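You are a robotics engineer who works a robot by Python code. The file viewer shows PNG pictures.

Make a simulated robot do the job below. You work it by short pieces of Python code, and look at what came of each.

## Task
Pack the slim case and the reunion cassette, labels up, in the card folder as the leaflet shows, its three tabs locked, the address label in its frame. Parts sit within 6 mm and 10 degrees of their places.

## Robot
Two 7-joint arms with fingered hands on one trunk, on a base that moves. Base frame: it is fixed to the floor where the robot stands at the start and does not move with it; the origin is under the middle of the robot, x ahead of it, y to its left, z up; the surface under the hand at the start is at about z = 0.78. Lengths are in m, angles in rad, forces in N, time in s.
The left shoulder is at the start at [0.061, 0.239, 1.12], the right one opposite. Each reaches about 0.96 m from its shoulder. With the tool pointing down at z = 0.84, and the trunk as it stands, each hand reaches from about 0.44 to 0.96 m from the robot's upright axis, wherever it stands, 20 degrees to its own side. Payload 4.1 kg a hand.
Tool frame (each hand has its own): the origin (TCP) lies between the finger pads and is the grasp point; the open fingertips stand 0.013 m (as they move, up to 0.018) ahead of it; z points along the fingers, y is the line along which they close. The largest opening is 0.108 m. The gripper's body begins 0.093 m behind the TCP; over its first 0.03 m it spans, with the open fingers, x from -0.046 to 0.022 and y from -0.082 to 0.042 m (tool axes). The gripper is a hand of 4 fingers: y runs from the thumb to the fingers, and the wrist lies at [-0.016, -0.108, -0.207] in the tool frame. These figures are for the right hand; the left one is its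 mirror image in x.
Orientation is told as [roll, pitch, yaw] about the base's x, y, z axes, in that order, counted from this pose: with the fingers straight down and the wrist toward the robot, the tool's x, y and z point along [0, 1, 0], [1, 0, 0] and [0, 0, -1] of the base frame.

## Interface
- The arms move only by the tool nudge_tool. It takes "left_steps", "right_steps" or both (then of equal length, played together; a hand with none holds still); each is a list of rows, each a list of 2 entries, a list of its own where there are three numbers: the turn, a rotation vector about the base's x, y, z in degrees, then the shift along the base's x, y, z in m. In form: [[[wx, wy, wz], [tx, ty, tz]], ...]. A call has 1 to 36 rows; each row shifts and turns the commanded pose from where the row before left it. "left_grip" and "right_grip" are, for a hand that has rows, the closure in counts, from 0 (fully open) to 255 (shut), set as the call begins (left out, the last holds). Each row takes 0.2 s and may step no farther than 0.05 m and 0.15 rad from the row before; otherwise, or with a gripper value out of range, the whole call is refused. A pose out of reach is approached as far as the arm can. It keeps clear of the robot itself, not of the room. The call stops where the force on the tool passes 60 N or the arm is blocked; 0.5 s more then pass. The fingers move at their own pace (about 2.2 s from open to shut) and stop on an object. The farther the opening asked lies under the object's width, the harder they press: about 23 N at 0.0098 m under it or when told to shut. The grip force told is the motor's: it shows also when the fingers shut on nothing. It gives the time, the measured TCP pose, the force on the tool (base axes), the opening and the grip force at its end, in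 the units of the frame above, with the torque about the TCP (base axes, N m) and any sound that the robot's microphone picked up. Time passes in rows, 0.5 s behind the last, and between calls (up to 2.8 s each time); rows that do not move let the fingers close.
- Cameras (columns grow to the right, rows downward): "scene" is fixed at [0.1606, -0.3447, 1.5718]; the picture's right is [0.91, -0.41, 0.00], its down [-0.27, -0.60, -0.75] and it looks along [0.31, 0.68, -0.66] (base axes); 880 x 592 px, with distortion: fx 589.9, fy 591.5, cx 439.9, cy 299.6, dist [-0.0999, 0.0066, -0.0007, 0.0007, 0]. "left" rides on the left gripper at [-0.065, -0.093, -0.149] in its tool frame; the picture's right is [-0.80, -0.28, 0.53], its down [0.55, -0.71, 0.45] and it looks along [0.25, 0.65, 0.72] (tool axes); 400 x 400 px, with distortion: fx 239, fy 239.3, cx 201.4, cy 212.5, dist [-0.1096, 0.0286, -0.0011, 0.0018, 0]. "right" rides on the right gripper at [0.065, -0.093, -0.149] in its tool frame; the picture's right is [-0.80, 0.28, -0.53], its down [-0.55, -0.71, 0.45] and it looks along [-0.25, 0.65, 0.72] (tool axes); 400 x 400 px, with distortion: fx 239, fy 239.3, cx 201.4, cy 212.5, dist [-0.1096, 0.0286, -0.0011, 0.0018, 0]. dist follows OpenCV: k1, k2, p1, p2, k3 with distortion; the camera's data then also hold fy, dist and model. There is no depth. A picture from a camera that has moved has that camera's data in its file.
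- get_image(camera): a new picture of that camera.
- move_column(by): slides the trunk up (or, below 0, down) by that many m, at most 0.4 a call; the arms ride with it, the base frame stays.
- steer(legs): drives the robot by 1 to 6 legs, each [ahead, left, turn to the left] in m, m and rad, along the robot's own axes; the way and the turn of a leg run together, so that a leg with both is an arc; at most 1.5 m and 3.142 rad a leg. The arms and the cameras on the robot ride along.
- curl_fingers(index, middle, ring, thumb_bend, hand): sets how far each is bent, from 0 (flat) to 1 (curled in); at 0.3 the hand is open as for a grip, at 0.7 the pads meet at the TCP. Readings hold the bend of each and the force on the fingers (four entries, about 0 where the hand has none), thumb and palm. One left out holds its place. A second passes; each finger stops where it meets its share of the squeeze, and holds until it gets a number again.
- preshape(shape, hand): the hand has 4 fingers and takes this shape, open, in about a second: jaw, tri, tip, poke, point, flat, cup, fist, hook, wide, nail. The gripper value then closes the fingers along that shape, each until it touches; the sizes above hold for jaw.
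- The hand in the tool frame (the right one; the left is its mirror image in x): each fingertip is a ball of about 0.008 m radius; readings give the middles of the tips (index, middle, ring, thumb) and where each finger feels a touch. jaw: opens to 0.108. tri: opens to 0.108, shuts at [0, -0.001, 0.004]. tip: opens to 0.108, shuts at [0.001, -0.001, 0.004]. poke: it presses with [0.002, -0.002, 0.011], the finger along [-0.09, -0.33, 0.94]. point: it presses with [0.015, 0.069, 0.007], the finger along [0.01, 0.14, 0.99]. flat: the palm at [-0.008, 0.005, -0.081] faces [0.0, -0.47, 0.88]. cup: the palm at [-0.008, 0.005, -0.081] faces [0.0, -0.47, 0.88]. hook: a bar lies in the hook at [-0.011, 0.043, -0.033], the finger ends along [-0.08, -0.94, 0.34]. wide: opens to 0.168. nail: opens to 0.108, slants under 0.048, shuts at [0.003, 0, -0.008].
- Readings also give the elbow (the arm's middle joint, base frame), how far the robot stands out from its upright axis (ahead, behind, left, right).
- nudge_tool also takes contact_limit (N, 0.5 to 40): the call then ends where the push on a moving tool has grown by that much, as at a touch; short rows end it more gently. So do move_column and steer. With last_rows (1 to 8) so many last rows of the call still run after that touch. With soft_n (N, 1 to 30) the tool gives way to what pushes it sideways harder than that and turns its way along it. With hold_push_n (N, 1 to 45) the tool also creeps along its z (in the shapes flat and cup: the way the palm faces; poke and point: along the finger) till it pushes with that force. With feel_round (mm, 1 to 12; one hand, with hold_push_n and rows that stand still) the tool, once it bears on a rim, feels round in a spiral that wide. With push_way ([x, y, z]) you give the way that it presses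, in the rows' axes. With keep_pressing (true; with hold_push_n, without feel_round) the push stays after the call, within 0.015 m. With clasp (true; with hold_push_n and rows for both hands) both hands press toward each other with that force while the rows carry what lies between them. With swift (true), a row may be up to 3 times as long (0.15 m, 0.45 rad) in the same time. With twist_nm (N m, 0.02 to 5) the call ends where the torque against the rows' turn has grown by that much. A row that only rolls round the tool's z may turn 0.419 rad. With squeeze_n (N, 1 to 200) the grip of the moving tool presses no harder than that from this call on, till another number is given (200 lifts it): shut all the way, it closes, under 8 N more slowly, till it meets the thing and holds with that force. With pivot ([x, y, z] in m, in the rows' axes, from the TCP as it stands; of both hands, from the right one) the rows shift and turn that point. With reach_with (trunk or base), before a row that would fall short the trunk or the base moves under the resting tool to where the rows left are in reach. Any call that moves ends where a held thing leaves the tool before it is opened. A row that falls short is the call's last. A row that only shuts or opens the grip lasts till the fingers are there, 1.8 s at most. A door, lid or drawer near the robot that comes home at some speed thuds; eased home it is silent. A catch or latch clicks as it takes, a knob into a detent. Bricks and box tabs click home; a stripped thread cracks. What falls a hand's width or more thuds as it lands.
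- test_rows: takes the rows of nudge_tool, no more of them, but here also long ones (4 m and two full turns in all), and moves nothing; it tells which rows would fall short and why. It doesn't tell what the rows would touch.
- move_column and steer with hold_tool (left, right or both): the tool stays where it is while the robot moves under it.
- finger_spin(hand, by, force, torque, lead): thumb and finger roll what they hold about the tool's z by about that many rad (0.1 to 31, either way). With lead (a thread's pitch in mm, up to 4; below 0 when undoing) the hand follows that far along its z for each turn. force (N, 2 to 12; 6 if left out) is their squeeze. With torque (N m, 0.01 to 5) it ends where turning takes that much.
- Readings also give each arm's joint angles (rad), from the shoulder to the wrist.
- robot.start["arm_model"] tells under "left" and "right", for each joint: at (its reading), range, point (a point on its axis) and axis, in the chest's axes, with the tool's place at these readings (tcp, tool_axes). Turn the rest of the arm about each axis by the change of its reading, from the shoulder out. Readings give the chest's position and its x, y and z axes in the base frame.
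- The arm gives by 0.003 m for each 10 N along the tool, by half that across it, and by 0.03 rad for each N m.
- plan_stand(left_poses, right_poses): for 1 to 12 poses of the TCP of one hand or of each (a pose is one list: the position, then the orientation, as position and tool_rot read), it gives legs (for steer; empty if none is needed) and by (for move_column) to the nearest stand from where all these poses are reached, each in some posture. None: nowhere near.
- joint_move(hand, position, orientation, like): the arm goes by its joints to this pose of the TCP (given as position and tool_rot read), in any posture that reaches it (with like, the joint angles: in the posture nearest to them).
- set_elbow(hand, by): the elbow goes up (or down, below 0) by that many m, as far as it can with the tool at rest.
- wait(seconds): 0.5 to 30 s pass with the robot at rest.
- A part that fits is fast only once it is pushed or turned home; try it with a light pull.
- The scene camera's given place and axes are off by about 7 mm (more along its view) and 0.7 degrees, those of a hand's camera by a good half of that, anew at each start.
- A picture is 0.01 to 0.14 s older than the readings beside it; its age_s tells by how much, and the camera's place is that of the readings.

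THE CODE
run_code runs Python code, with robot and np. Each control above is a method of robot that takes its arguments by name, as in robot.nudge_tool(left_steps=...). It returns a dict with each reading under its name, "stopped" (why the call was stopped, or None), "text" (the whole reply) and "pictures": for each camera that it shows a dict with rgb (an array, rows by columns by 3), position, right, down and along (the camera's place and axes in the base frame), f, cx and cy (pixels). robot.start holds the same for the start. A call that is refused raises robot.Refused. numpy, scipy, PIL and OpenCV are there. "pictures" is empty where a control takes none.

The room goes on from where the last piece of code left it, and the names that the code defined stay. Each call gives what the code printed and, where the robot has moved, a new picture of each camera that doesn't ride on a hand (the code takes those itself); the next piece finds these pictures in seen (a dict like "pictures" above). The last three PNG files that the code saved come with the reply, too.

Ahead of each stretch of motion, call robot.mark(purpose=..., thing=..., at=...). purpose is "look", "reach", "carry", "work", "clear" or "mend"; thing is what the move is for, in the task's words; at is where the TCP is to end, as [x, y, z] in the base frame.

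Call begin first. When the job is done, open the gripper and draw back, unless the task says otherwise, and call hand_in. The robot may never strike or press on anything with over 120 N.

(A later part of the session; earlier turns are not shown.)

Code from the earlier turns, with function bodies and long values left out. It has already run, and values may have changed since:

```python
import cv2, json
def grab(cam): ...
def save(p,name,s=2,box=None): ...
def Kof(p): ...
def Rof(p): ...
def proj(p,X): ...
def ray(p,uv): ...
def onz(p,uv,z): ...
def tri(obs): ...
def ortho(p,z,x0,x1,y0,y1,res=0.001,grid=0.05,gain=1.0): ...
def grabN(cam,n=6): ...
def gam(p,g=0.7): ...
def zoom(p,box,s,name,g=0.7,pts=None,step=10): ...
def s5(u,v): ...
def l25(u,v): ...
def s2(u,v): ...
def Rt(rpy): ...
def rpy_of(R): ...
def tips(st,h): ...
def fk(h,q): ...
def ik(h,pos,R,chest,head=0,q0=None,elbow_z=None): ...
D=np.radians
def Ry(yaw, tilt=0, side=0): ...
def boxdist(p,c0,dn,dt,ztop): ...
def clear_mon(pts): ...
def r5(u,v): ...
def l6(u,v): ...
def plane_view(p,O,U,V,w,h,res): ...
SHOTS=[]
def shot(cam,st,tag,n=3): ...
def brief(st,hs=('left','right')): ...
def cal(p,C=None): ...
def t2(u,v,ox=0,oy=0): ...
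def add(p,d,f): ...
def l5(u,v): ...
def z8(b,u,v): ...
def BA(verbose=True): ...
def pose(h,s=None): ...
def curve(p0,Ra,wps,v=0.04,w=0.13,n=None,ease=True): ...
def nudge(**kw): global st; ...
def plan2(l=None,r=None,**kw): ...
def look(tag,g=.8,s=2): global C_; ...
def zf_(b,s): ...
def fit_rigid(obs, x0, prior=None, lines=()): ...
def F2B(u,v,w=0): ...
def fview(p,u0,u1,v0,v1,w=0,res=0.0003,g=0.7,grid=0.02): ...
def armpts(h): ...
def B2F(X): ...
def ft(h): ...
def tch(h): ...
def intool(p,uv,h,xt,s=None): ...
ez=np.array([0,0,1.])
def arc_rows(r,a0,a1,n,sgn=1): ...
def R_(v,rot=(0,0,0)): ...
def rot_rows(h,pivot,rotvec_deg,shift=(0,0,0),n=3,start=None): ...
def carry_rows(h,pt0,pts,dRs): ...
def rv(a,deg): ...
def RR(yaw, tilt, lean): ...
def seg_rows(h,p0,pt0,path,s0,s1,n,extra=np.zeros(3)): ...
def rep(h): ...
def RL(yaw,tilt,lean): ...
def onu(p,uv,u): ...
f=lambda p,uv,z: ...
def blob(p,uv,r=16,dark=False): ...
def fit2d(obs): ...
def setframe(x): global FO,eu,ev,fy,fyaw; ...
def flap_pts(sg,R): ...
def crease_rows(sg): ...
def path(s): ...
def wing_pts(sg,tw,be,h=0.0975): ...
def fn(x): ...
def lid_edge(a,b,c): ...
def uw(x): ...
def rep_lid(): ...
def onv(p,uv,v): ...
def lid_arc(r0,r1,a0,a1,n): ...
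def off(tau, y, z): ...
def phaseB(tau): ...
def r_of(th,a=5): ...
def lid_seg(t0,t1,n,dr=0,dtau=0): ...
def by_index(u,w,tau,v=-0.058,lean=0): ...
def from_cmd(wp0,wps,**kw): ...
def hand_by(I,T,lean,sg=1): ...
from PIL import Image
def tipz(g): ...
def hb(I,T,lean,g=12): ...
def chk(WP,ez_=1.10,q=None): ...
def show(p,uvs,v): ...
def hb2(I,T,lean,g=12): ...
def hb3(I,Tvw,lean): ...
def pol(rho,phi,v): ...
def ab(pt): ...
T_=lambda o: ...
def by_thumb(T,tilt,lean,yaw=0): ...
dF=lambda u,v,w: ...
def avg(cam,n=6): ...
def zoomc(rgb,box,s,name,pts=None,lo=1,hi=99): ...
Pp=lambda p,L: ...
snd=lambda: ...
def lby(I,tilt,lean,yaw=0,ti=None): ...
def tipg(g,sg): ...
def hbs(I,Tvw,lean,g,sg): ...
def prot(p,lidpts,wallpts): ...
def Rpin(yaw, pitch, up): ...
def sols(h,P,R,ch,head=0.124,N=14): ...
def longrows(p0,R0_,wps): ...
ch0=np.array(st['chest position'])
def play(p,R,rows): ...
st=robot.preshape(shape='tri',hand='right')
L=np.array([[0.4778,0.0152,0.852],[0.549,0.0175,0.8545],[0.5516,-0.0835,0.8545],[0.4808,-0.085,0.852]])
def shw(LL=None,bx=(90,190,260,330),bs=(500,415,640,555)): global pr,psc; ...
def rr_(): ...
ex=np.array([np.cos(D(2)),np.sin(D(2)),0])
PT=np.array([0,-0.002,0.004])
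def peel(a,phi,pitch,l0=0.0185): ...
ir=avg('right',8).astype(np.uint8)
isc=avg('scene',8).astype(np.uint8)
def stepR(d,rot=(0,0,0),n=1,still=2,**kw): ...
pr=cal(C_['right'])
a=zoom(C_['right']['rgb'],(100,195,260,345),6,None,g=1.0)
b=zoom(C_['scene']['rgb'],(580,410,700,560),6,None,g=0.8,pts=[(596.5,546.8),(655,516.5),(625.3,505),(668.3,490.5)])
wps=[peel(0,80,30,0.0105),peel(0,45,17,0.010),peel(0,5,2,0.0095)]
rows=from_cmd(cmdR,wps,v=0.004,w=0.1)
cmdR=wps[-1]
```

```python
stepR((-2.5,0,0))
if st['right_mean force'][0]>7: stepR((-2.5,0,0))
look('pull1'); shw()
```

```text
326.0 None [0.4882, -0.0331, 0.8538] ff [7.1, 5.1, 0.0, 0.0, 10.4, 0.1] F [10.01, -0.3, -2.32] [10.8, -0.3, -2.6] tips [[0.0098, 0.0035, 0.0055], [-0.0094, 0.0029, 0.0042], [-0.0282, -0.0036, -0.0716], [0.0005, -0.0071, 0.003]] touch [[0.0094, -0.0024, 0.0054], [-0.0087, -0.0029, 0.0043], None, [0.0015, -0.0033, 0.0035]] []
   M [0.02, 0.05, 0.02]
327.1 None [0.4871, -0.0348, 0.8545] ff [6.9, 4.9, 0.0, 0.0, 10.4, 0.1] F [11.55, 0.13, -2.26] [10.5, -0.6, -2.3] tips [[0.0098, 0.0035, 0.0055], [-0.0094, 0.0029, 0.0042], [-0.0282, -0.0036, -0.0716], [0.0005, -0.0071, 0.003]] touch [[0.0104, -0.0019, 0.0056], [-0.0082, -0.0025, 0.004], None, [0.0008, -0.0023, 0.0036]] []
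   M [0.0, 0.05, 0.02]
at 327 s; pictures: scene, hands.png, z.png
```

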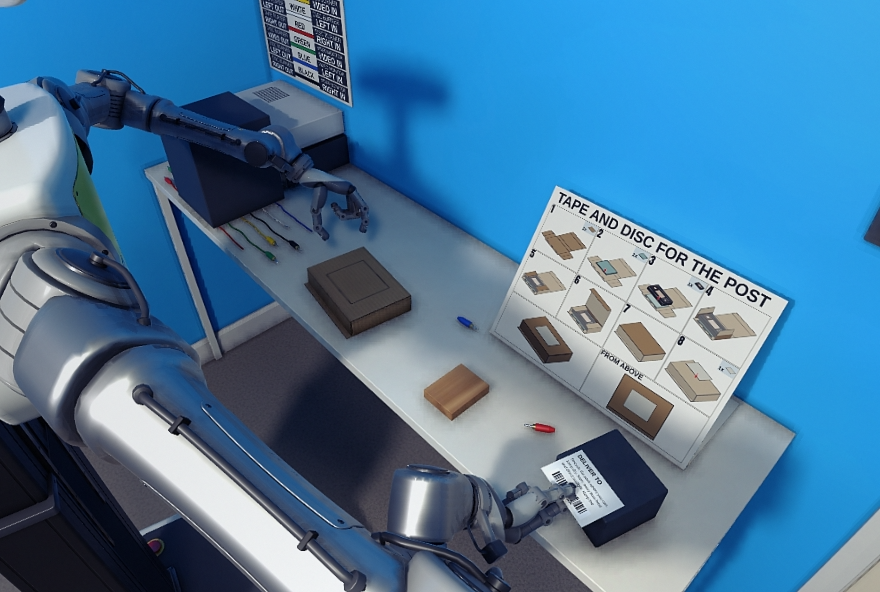

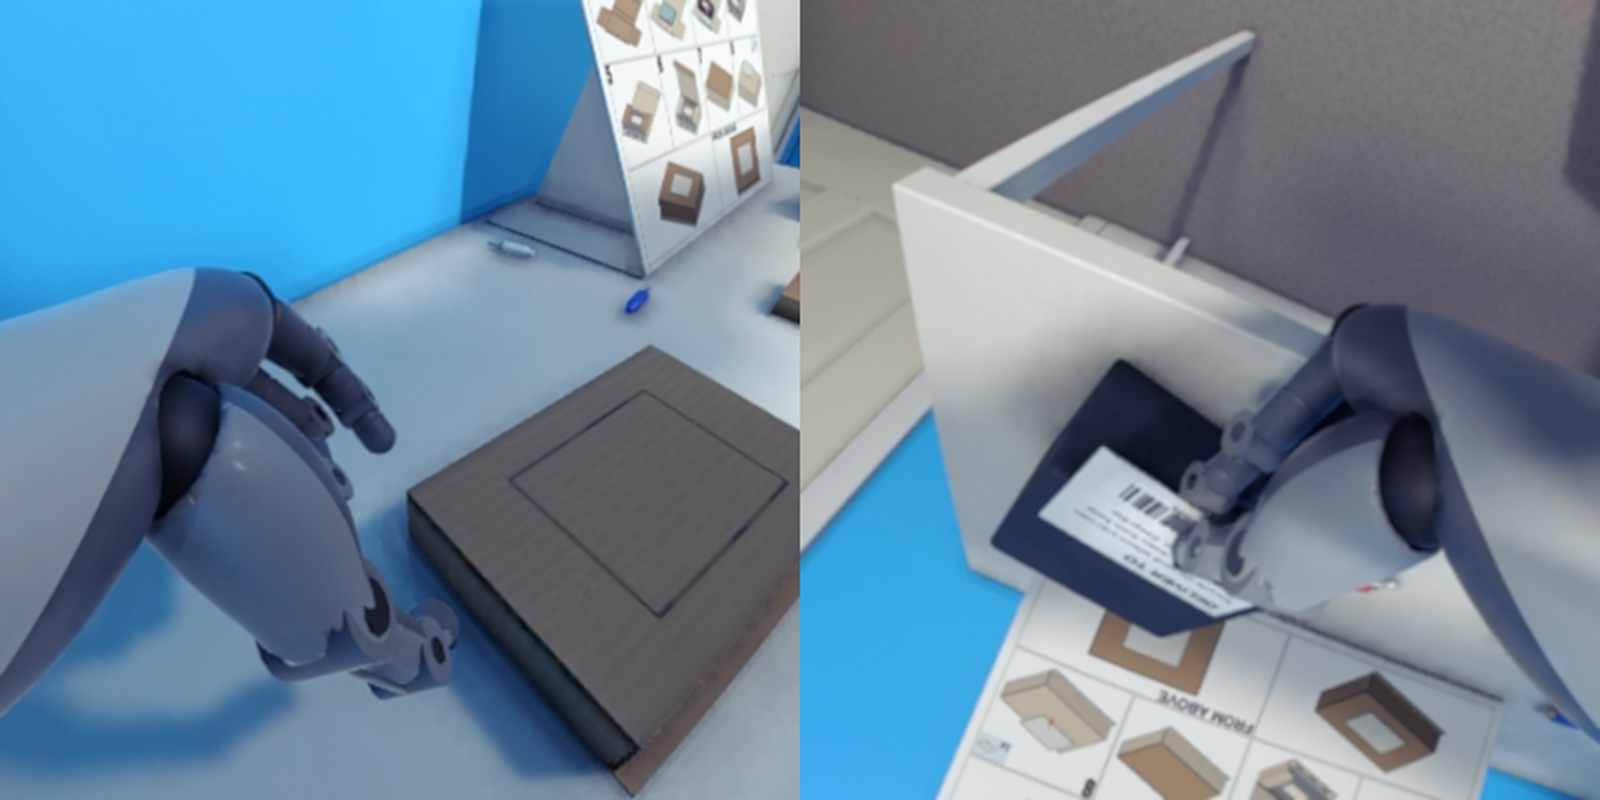

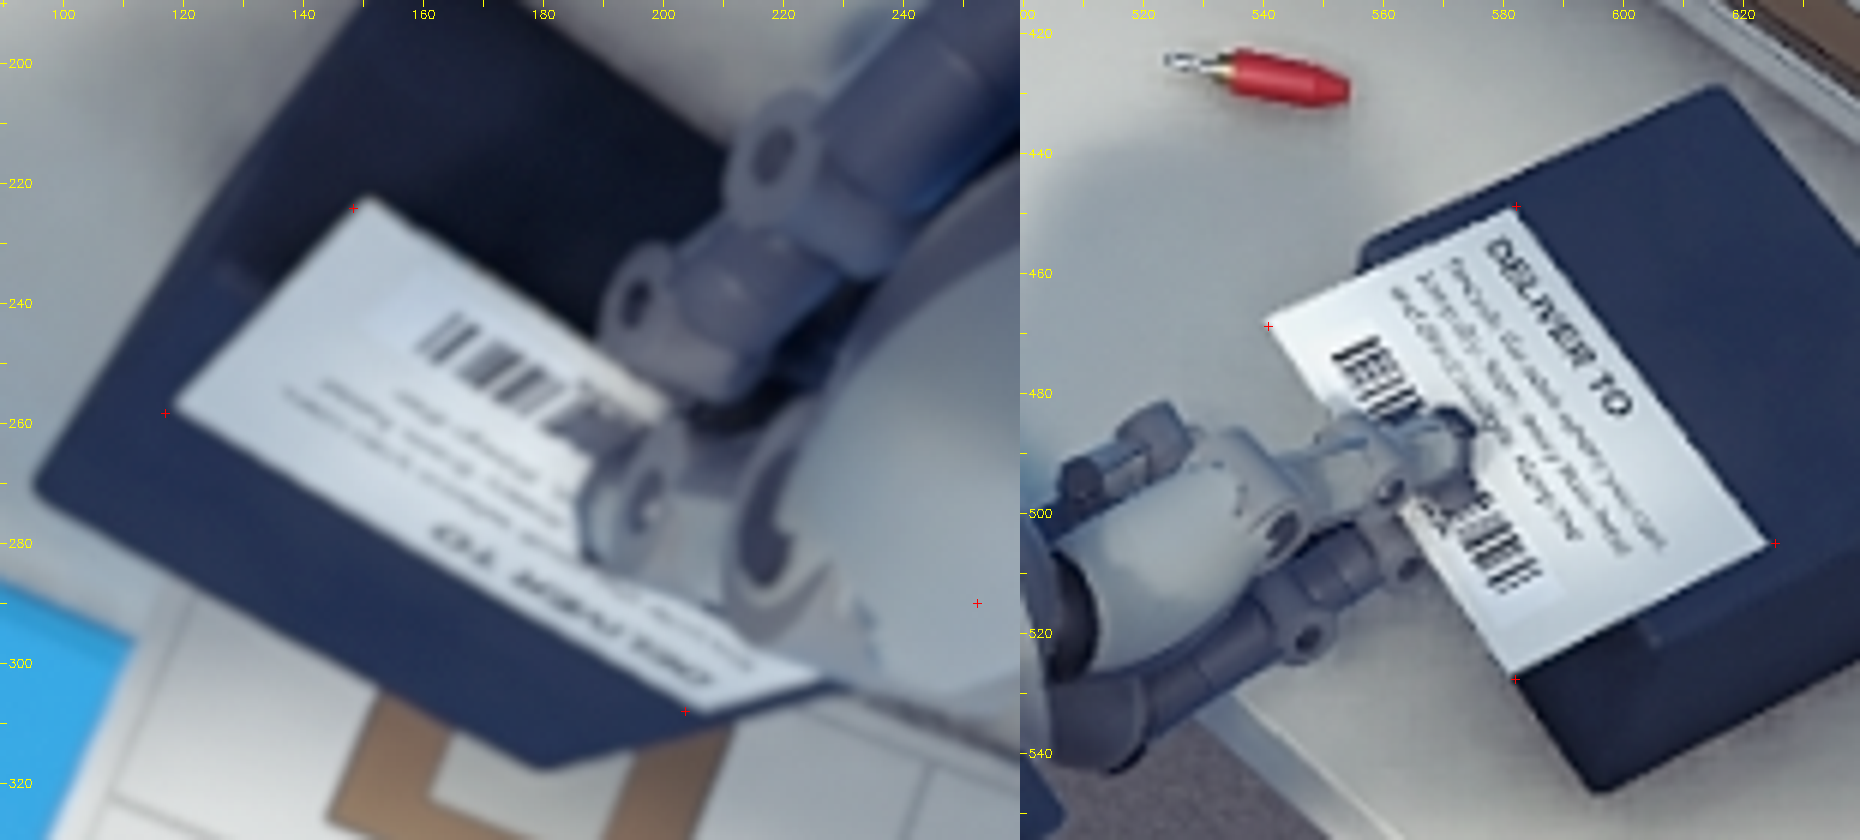

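```python
stepR((6.3,0,-0.5))
look('rest')
S={s['tag']+s['cam']:s for s in SHOTS[-40:]}
print(list(S))
def rect(p,corners,ext=(-15,115,-15,85),s=8):
    # corners: px of FL, FR label corners + block top FL, FR -> plane through pose fit
    pass
def rect3(p,O,a,b,s=8):
    X,Y=np.meshgrid(np.arange(-10,110,1/s),np.arange(-10,80,1/s))
    P=O+X.reshape(-1,1)*a/1000+Y.reshape(-1,1)*b/1000
    uv=proj(cal(p),P).reshape(X.shape+(2,)).astype(np.float32)
    im=cv2.remap(p['rgb'],uv[...,0],uv[...,1],cv2.INTER_CUBIC)
    for k in range(0,71,10): cv2.line(im,(0,(k+10)*s),(25,(k+10)*s),(255,0,0),1); cv2.putText(im,str(70-k),(28,(k+10)*s+4),0,0.5,(255,0,0),1)
    for k in range(0,101,10): cv2.line(im,((k+10)*s,0),((k+10)*s,20),(255,0,0),1)
    return im
ims=[]
for key,(fl,fr),tilt in [('peel2right',((206,329),(108.7,274.8)),1.5),('liftedright',None and 0 or ((0,0),(131.3,205.8)),0)]:
    p=cal(S[key]); z=0.8545+0.066*np.sin(D(tilt))
    FR_=onz(p,[fr],z)[0]
    a=np.array([np.sin(D(1.5)),-np.cos(D(1.5)),0])
    if fl[0]: FL_=onz(p,[fl],z)[0]; a=(FR_-FL_)/np.linalg.norm(FR_-FL_); print(np.linalg.norm(FR_-FL_))
    b=np.cross(a,ez); b=-np.abs(b[0])/b[0]*b; b=b*np.cos(D(tilt))+ez*np.sin(D(tilt))
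    ims.append(rect3(S[key],FR_-a*0.101,a,b))
Image.fromarray(np.hstack(ims)).save('z.png')
```

```text
328.2 None [0.488, -0.0333, 0.8534] ff [6.8, 4.6, 0.0, 0.0, 13.6, 0.0] F [1.71, -1.69, 1.71] [1.3, -1.8, 1.5] tips [[0.0093, 0.0019, 0.0047], [-0.0093, 0.0029, 0.0038], [-0.0282, -0.0036, -0.0716], [0.0018, -0.0093, 0.0035]] touch [[0.0103, -0.0024, 0.0046], [-0.0101, -0.0032, 0.0027], None, [0.0016, -0.0027, 0.0032]] []
   M [-0.01, -0.07, -0.01]
['bright', 'bscene', 'bleft', 'L0scene', 'L0left', 'L0right', 'releasedscene', 'releasedleft', 'releasedright', 'prelabelscene', 'prelabelleft', 'prelabelright', 'atlabelscene', 'atlabelleft', 'atlabelright', 'pinchedscene', 'pinchedleft', 'pinchedright', 'liftedscene', 'liftedleft', 'liftedright', 'atlabel2scene', 'atlabel2left', 'atlabel2right', 'peel1scene', 'peel1left', 'peel1right', 'peel2scene', 'peel2left', 'peel2right', 'peel3scene', 'peel3left', 'peel3right', 'pull1scene', 'pull1left', 'pull1right', 'restscene', 'restleft', 'restright']
0.10299657806887239
at 328 s; pictures: scene, hands.png, z.png
```

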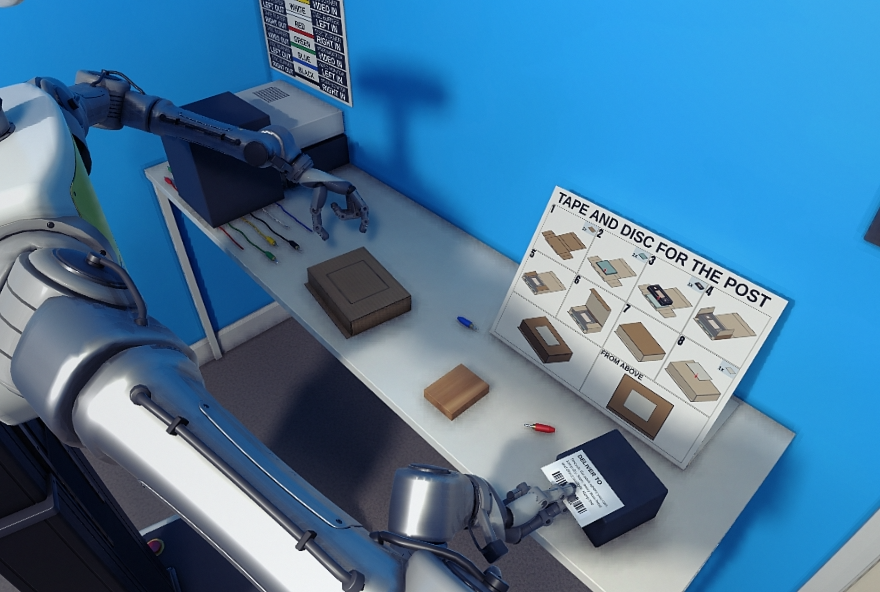

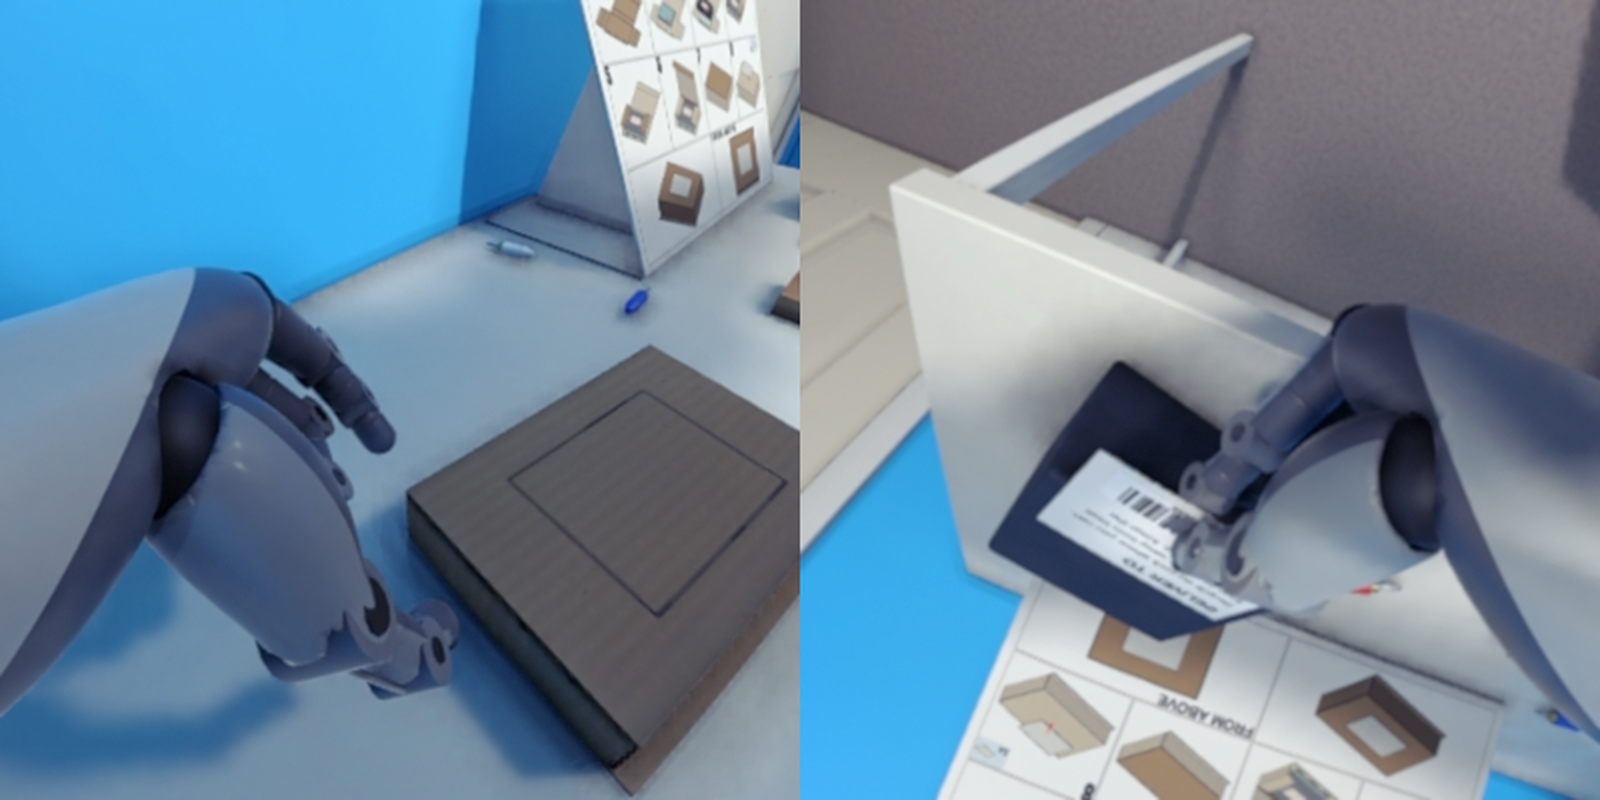

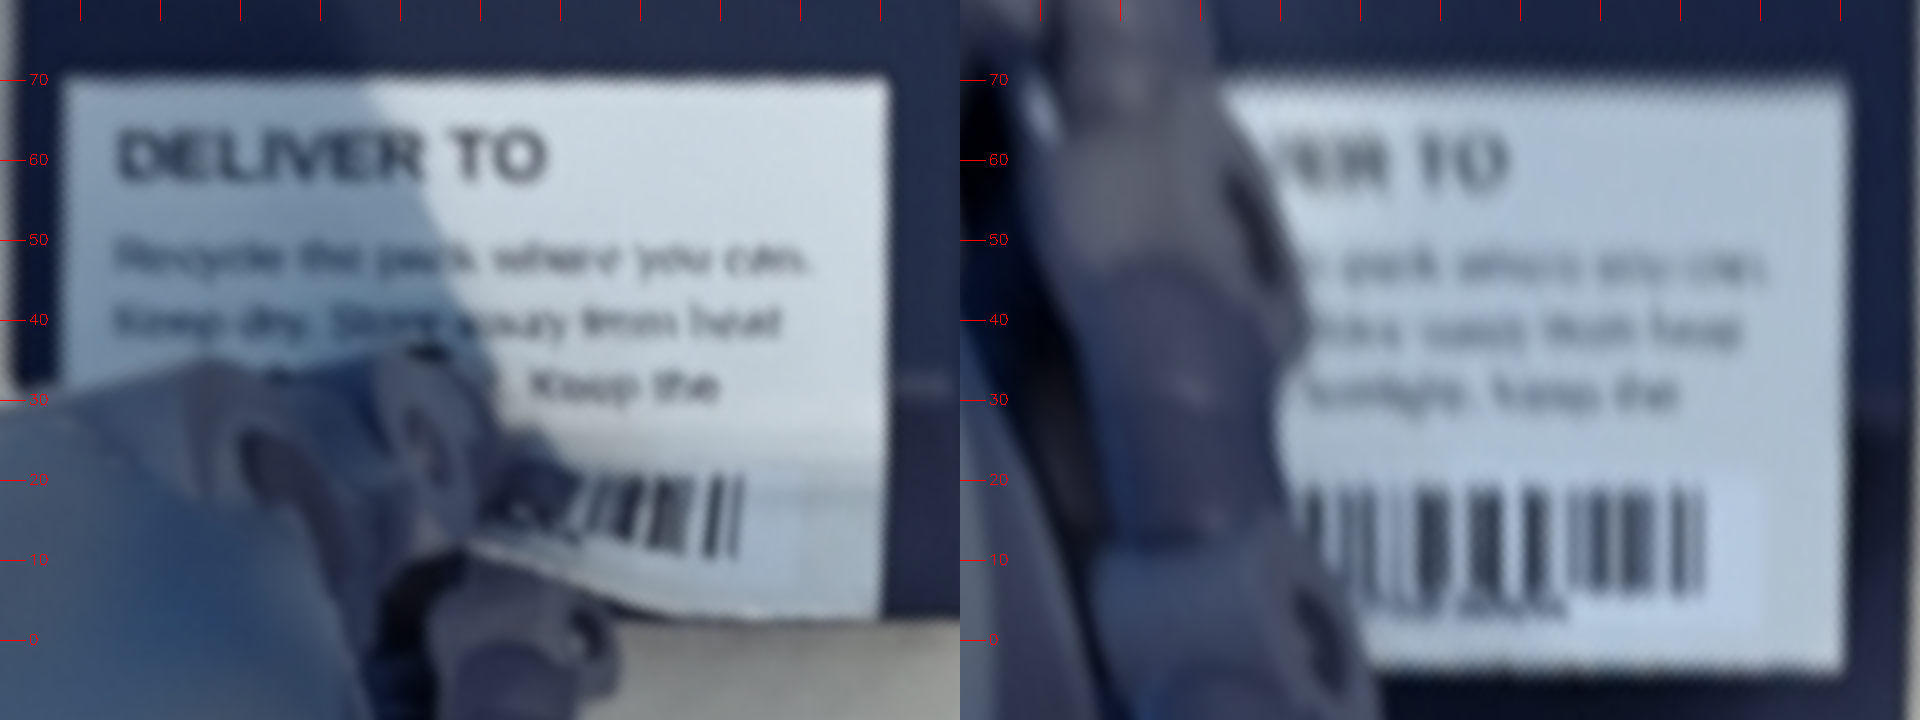

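```python
cmdR=(cmdR[0]+np.array([0.0013,0,-0.0005]),cmdR[1])
p_,R__=pose('right'); print(cmdR[0],p_)
EDGE=p_+R__@PT+ex*0.009; EDGE[2]=0.8545; print(EDGE)
wps=[peel(0,a,a,0.009) for a in (20,45,70,90)]
print(robot.test_rows(right_steps=longrows(*cmdR,wps+[peel(0.047,90,90,0.009)]))['text'])
q=np.array(st['right_joint angles'])
for P,R in wps+[peel(0.047,90,90,0.009)]:
    q,e,er,pts=ik('right',P,R,ch0,0.124,q); print(P.round(3),q.round(2),round(e,4),pts[3].round(2),pts[5].round(2))
# leaflet board corners
psc=cal(C_['scene']); print(onz(psc,[(683.5,469.5),(491,333)],0.781).round(3))
pl=cal(C_['left']); print(tri([(psc,(791,300)),(cal(S['liftedright']),(64,395))]))
```

```text
[ 0.48627703 -0.03397223  0.8524688 ] [ 0.488  -0.0333  0.8534]
[ 0.50105572 -0.03285259  0.8545    ]
every row is in reach
right fingertips at the last pose, as now bent (base frame): [[0.546, -0.042, 0.91], [0.544, -0.022, 0.91], [0.55, -0.004, 0.985], [0.556, -0.033, 0.911]]
[ 0.488 -0.033  0.857] [ 0.54  1.4  -1.36  2.19  0.21 -0.9  -1.53] 0.0 [ 0.16 -0.27  1.19] [ 0.33 -0.02  1.03]
[ 0.49  -0.033  0.862] [ 0.7   1.36 -1.17  2.15  1.07 -1.16 -2.02] 0.0 [ 0.2  -0.25  1.2 ] [ 0.42 -0.02  1.09]
[ 0.495 -0.033  0.866] [ 0.83  1.19 -1.04  1.82  1.56 -1.58 -2.29] 0.0 [ 0.25 -0.21  1.18] [ 0.52 -0.02  1.1 ]
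[ 0.499 -0.033  0.868] [ 0.91  0.99 -1.    1.43  1.73 -1.94 -2.42] 0.0 [ 0.3  -0.15  1.15] [ 0.61 -0.01  1.07]
[ 0.546 -0.031  0.915] [ 1.11  0.95 -1.16  1.24  1.82 -1.96 -2.52] 0.0 [ 0.34 -0.12  1.2 ] [ 0.65 -0.01  1.12]
[[ 0.713 -0.046  0.781]
 [ 0.578  0.348  0.781]]
(array([0.85575542, 0.00130844, 1.04753939]), [array([-1.1, -1.1]), array([-0.8, -0.9])])
at 328 s; pictures: scene
```

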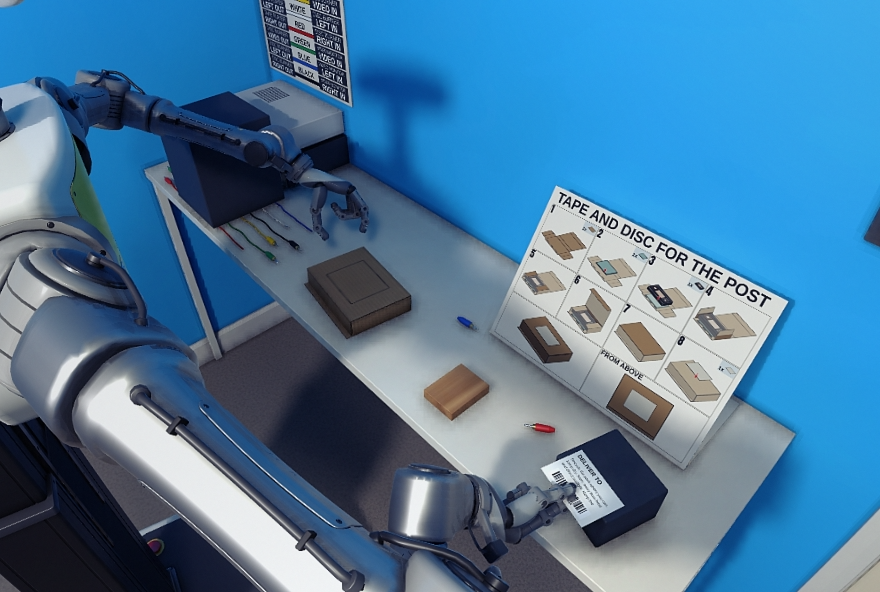

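```python
robot.mark(purpose='work',thing='address label',at=[0.546,-0.031,0.915])
wps=[peel(0,a,a,0.009) for a in (15,30,45)]
rows=from_cmd(cmdR,wps,v=0.004,w=0.12)
nudge(right_steps=rows+[R_([0,0,0])]*2); rr_(); print(st['right_moment']); cmdR=wps[-1]
look('peel45')
def show2():
    global pr,psc
    pr=cal(C_['right']); psc=cal(C_['scene'])
    a=zoom(C_['right']['rgb'],(100,195,280,355),6,None,g=1.0); b=zoom(C_['scene']['rgb'],(540,410,690,570),6,None,g=0.8,pts=[(596,547),(654.5,517),(624.5,505.3),(667.5,491)])
    Image.fromarray(np.hstack([a,b])).save('z.png')
show2()
```

```text
330.7 None [0.4891, -0.0334, 0.8611] ff [8.3, 5.9, 0.0, 0.0, 13.2, 0.1] F [-4.38, -2.39, 1.47] [-3.2, -2.9, 2.5] tips [[0.0086, 0.0024, 0.0053], [-0.0093, 0.0029, 0.0038], [-0.0282, -0.0036, -0.0716], [0.0018, -0.0093, 0.0035]] touch [[0.0099, -0.003, 0.0042], [-0.0101, -0.0032, 0.0036], None, [0.0014, -0.0032, 0.0042]] []
[0.01, 0.03, -0.02]
at 331 s; pictures: scene, hands.png, z.png
```

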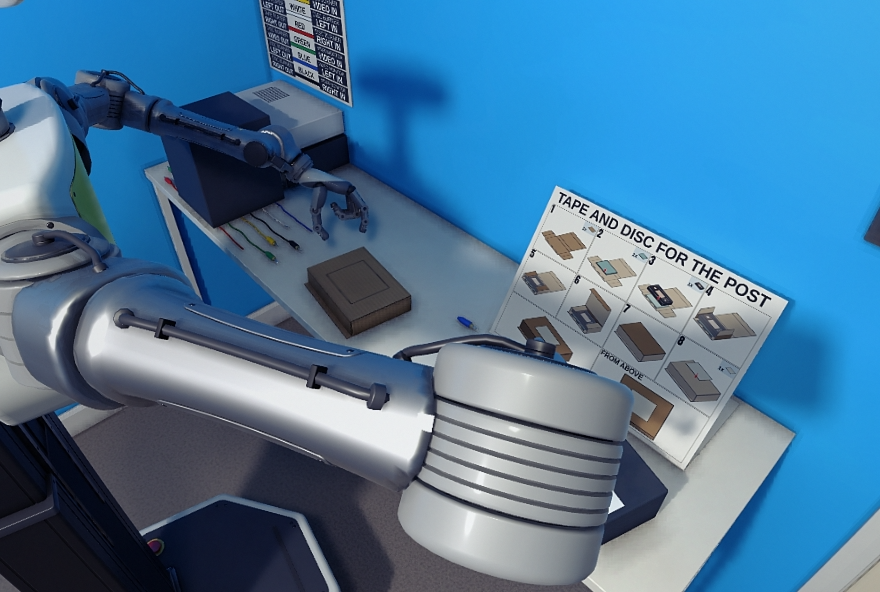

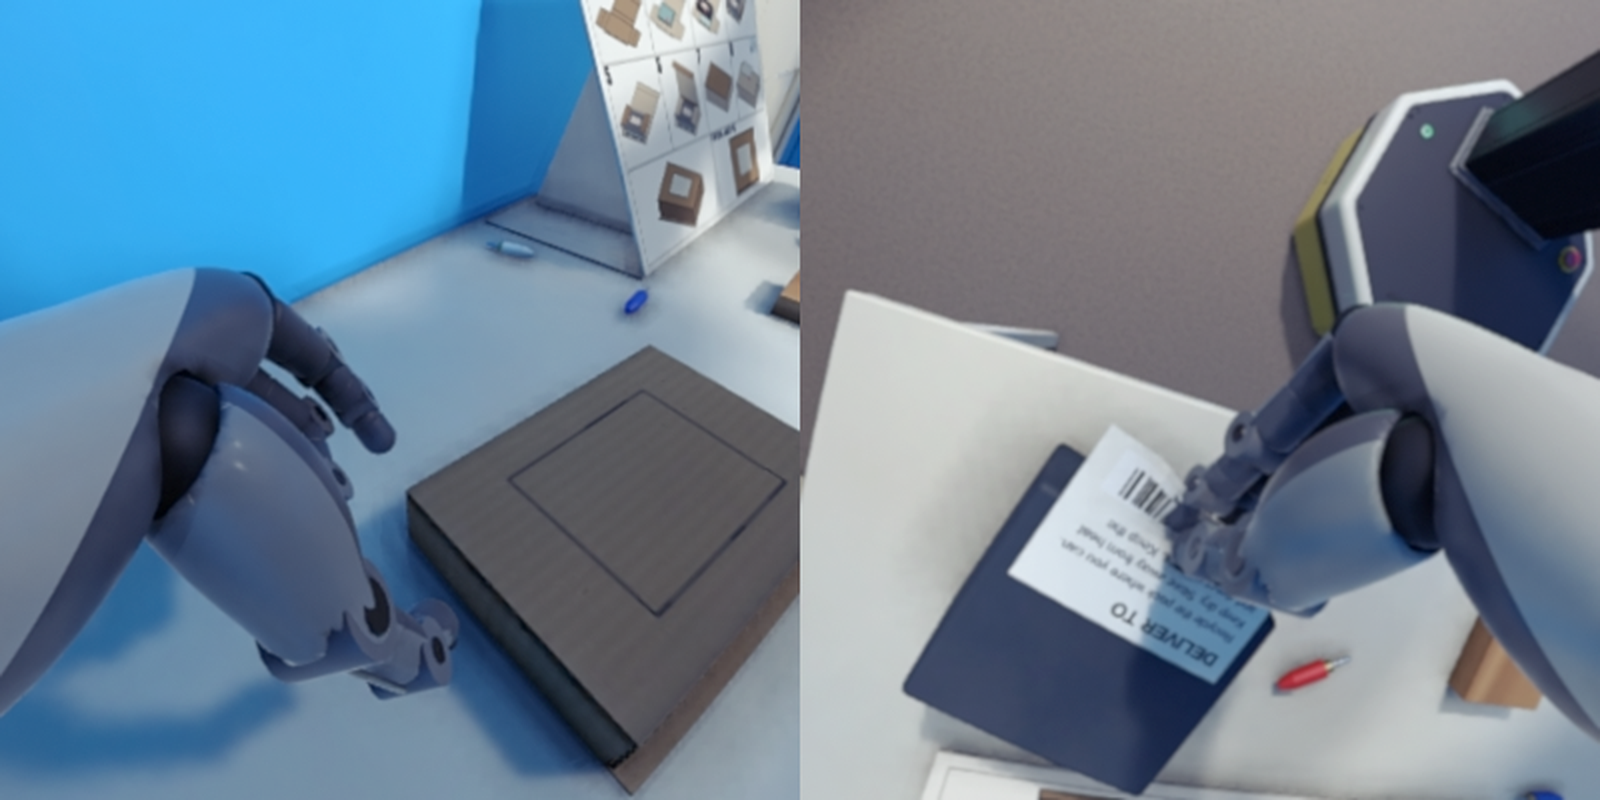

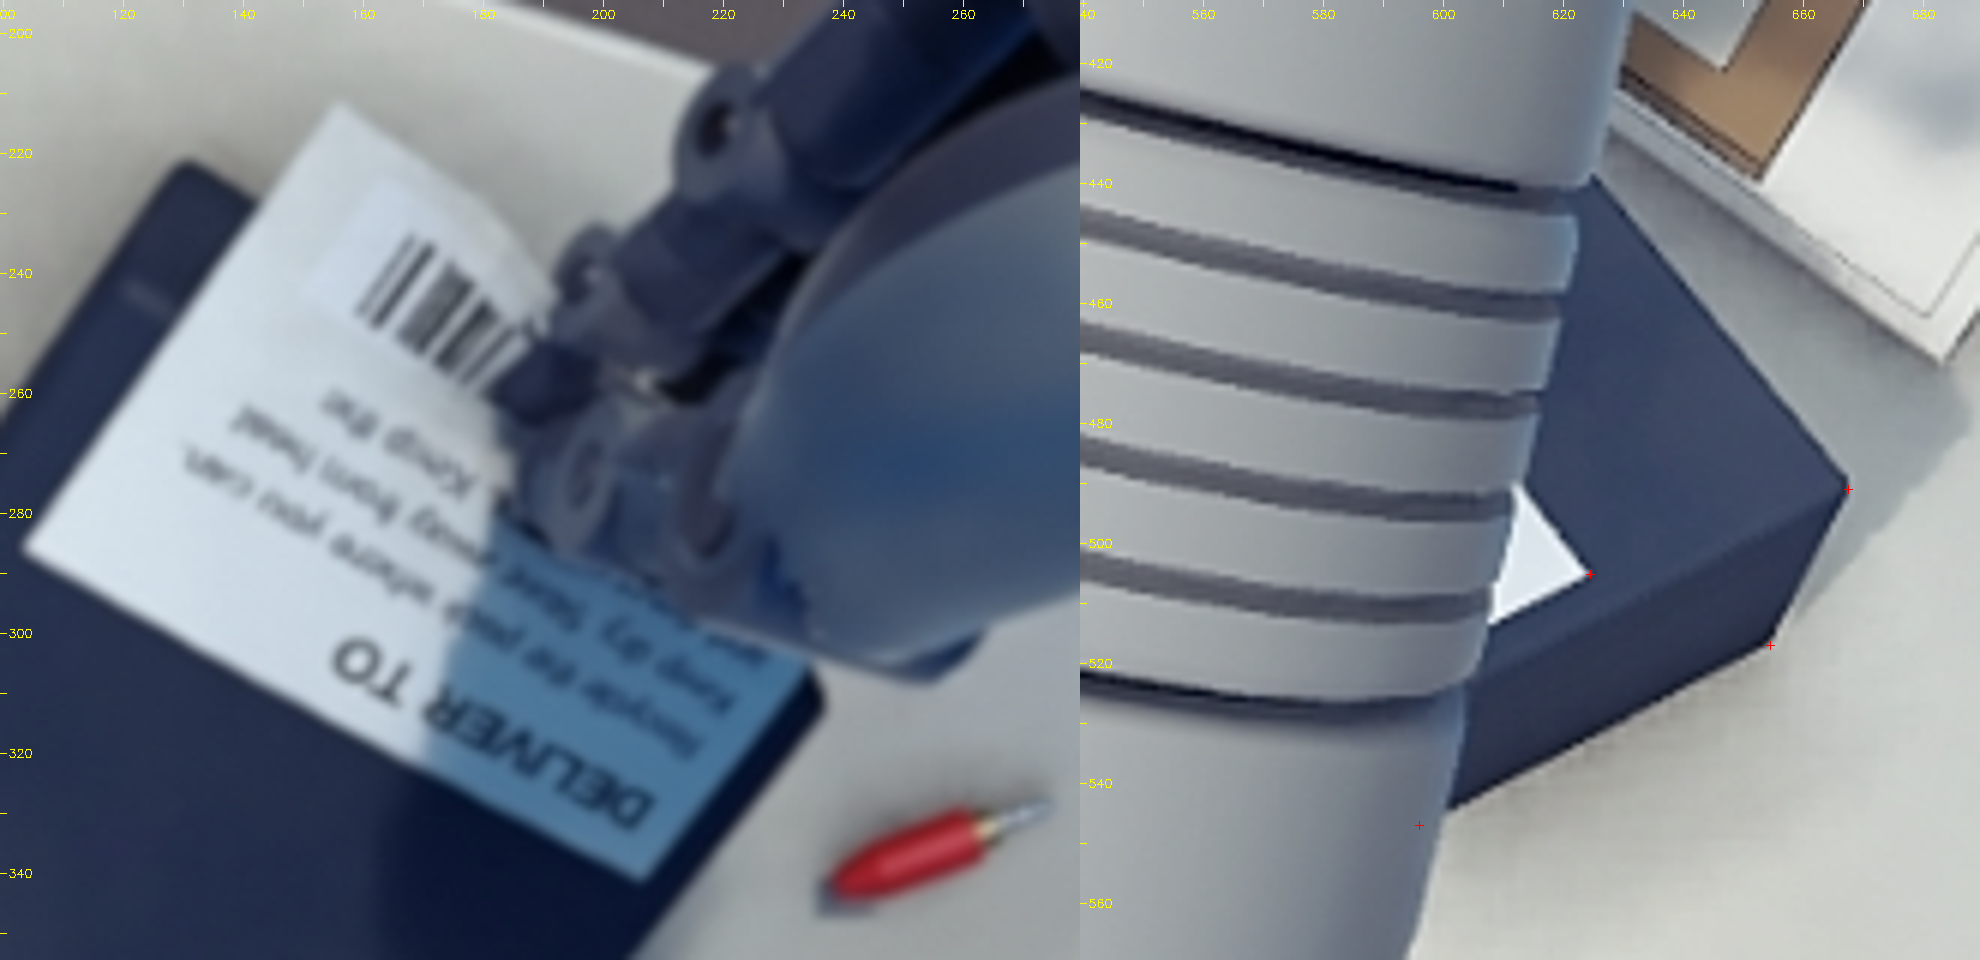

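```python
zt=cmdR[1][:,2]
d=-zt*0.0075+np.array([-0.0005,-0.0008,0])
nudge(right_steps=[R_([0,0,0]),R_(d/2),R_(d/2)],right_grip=241); rr_()
nudge(right_steps=[R_([0,0,0])]*4,right_grip=255,squeeze_n=20); rr_()
cmdR=(cmdR[0]+d,cmdR[1])
look('regrip'); show2()
```

```text
333.4 None [0.485, -0.0351, 0.8672] ff [0.0, 0.0, 0.1, 0.0, 0.1, 0.0] F None [-0.5, 0.0, -0.2] tips [[0.0091, 0.0106, 0.0054], [-0.0101, 0.0104, 0.0044], [-0.028, -0.0054, -0.0675], [0.0004, -0.0117, 0.0031]] touch None []
335.7 None [0.4856, -0.0361, 0.8669] ff [10.3, 7.5, 0.1, 0.0, 16.6, 0.1] F [0.87, 0.45, -0.11] [2.1, 2.7, 0.1] tips [[0.0099, 0.0057, 0.0042], [-0.0115, 0.0048, 0.0029], [-0.0265, -0.0043, -0.0711], [0.001, -0.0065, 0.0032]] touch [[0.0104, -0.0005, 0.004], [-0.0106, -0.0002, 0.0033], None, [0.0014, -0.0007, 0.0022]] []
at 336 s; pictures: scene, hands.png, z.png
```

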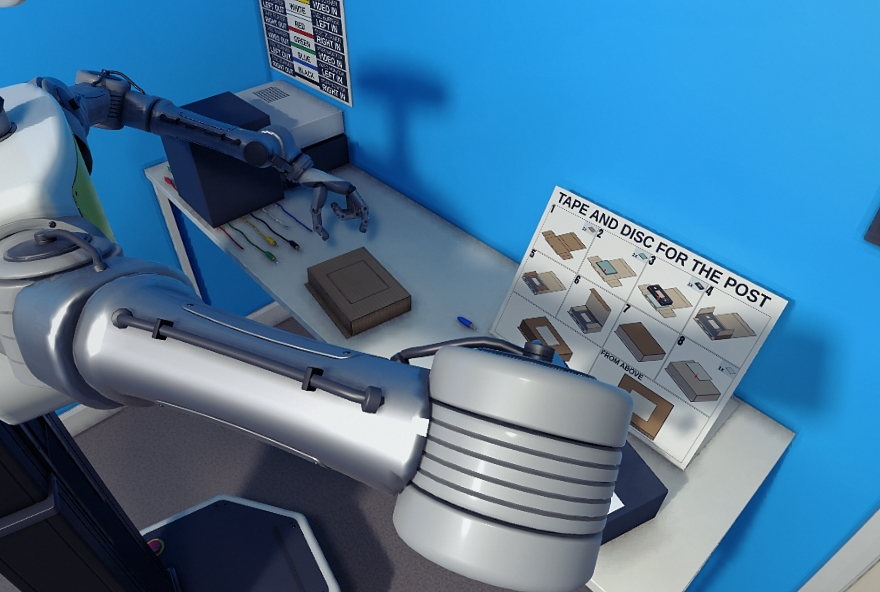

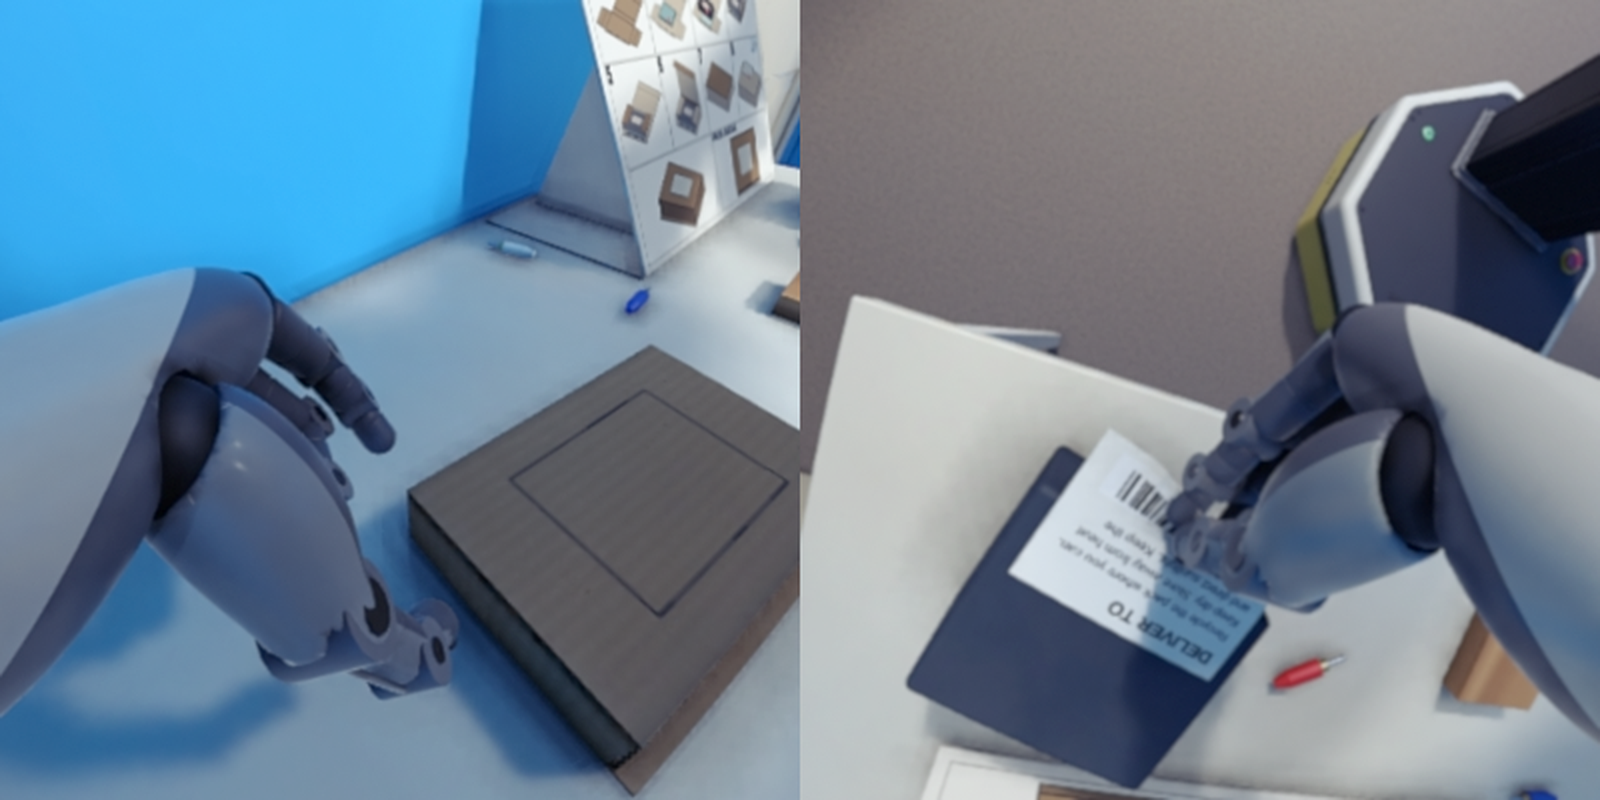

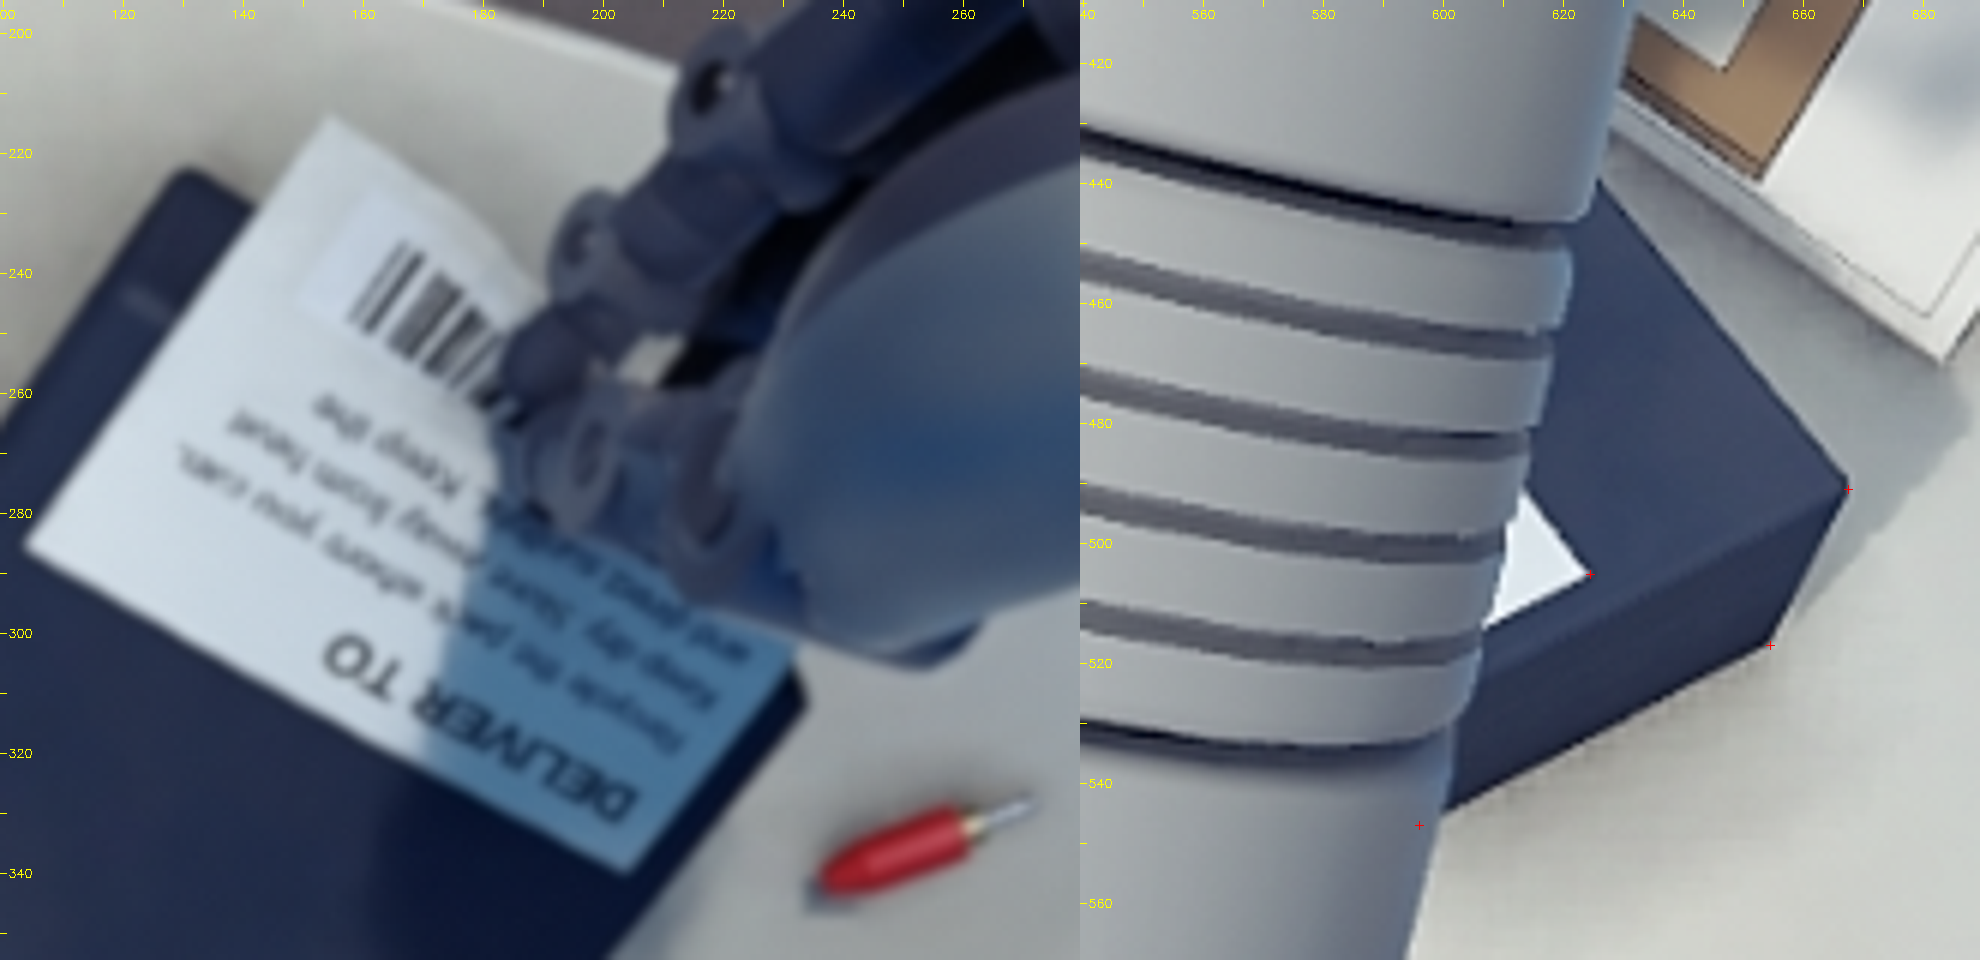

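```python
ey=np.cross(ez,ex)
PT=np.array([0,-0.0005,0.0035])
EDGE=cmdR[0]+cmdR[1]@PT+0.0136*(ex*np.cos(D(45))-ez*np.sin(D(45)))
wps=[peel(0,a,a,l) for a,l in ((57,0.014),(69,0.0147),(80,0.0156))]
rows=from_cmd(cmdR,wps,v=0.004,w=0.11)
nudge(right_steps=rows+[R_([0,0,0])]*2); rr_(); print(st['right_moment']); cmdR=wps[-1]
look('peel80'); show2()
```

```text
338.0 None [0.4938, -0.0357, 0.8732] ff [9.3, 7.9, 0.0, 0.0, 16.9, 0.1] F [0.87, -2.08, -2.26] [0.5, -1.8, -0.4] tips [[0.0059, 0.0034, 0.0043], [-0.0105, 0.0047, 0.0042], [-0.0265, -0.0043, -0.0711], [0.001, -0.0065, 0.0032]] touch [[0.0062, -0.0005, 0.004], [-0.0093, -0.0014, 0.0033], None, [0.0018, -0.0007, 0.0028]] []
[-0.03, 0.01, 0.02]
at 338 s; pictures: scene, hands.png, z.png
```

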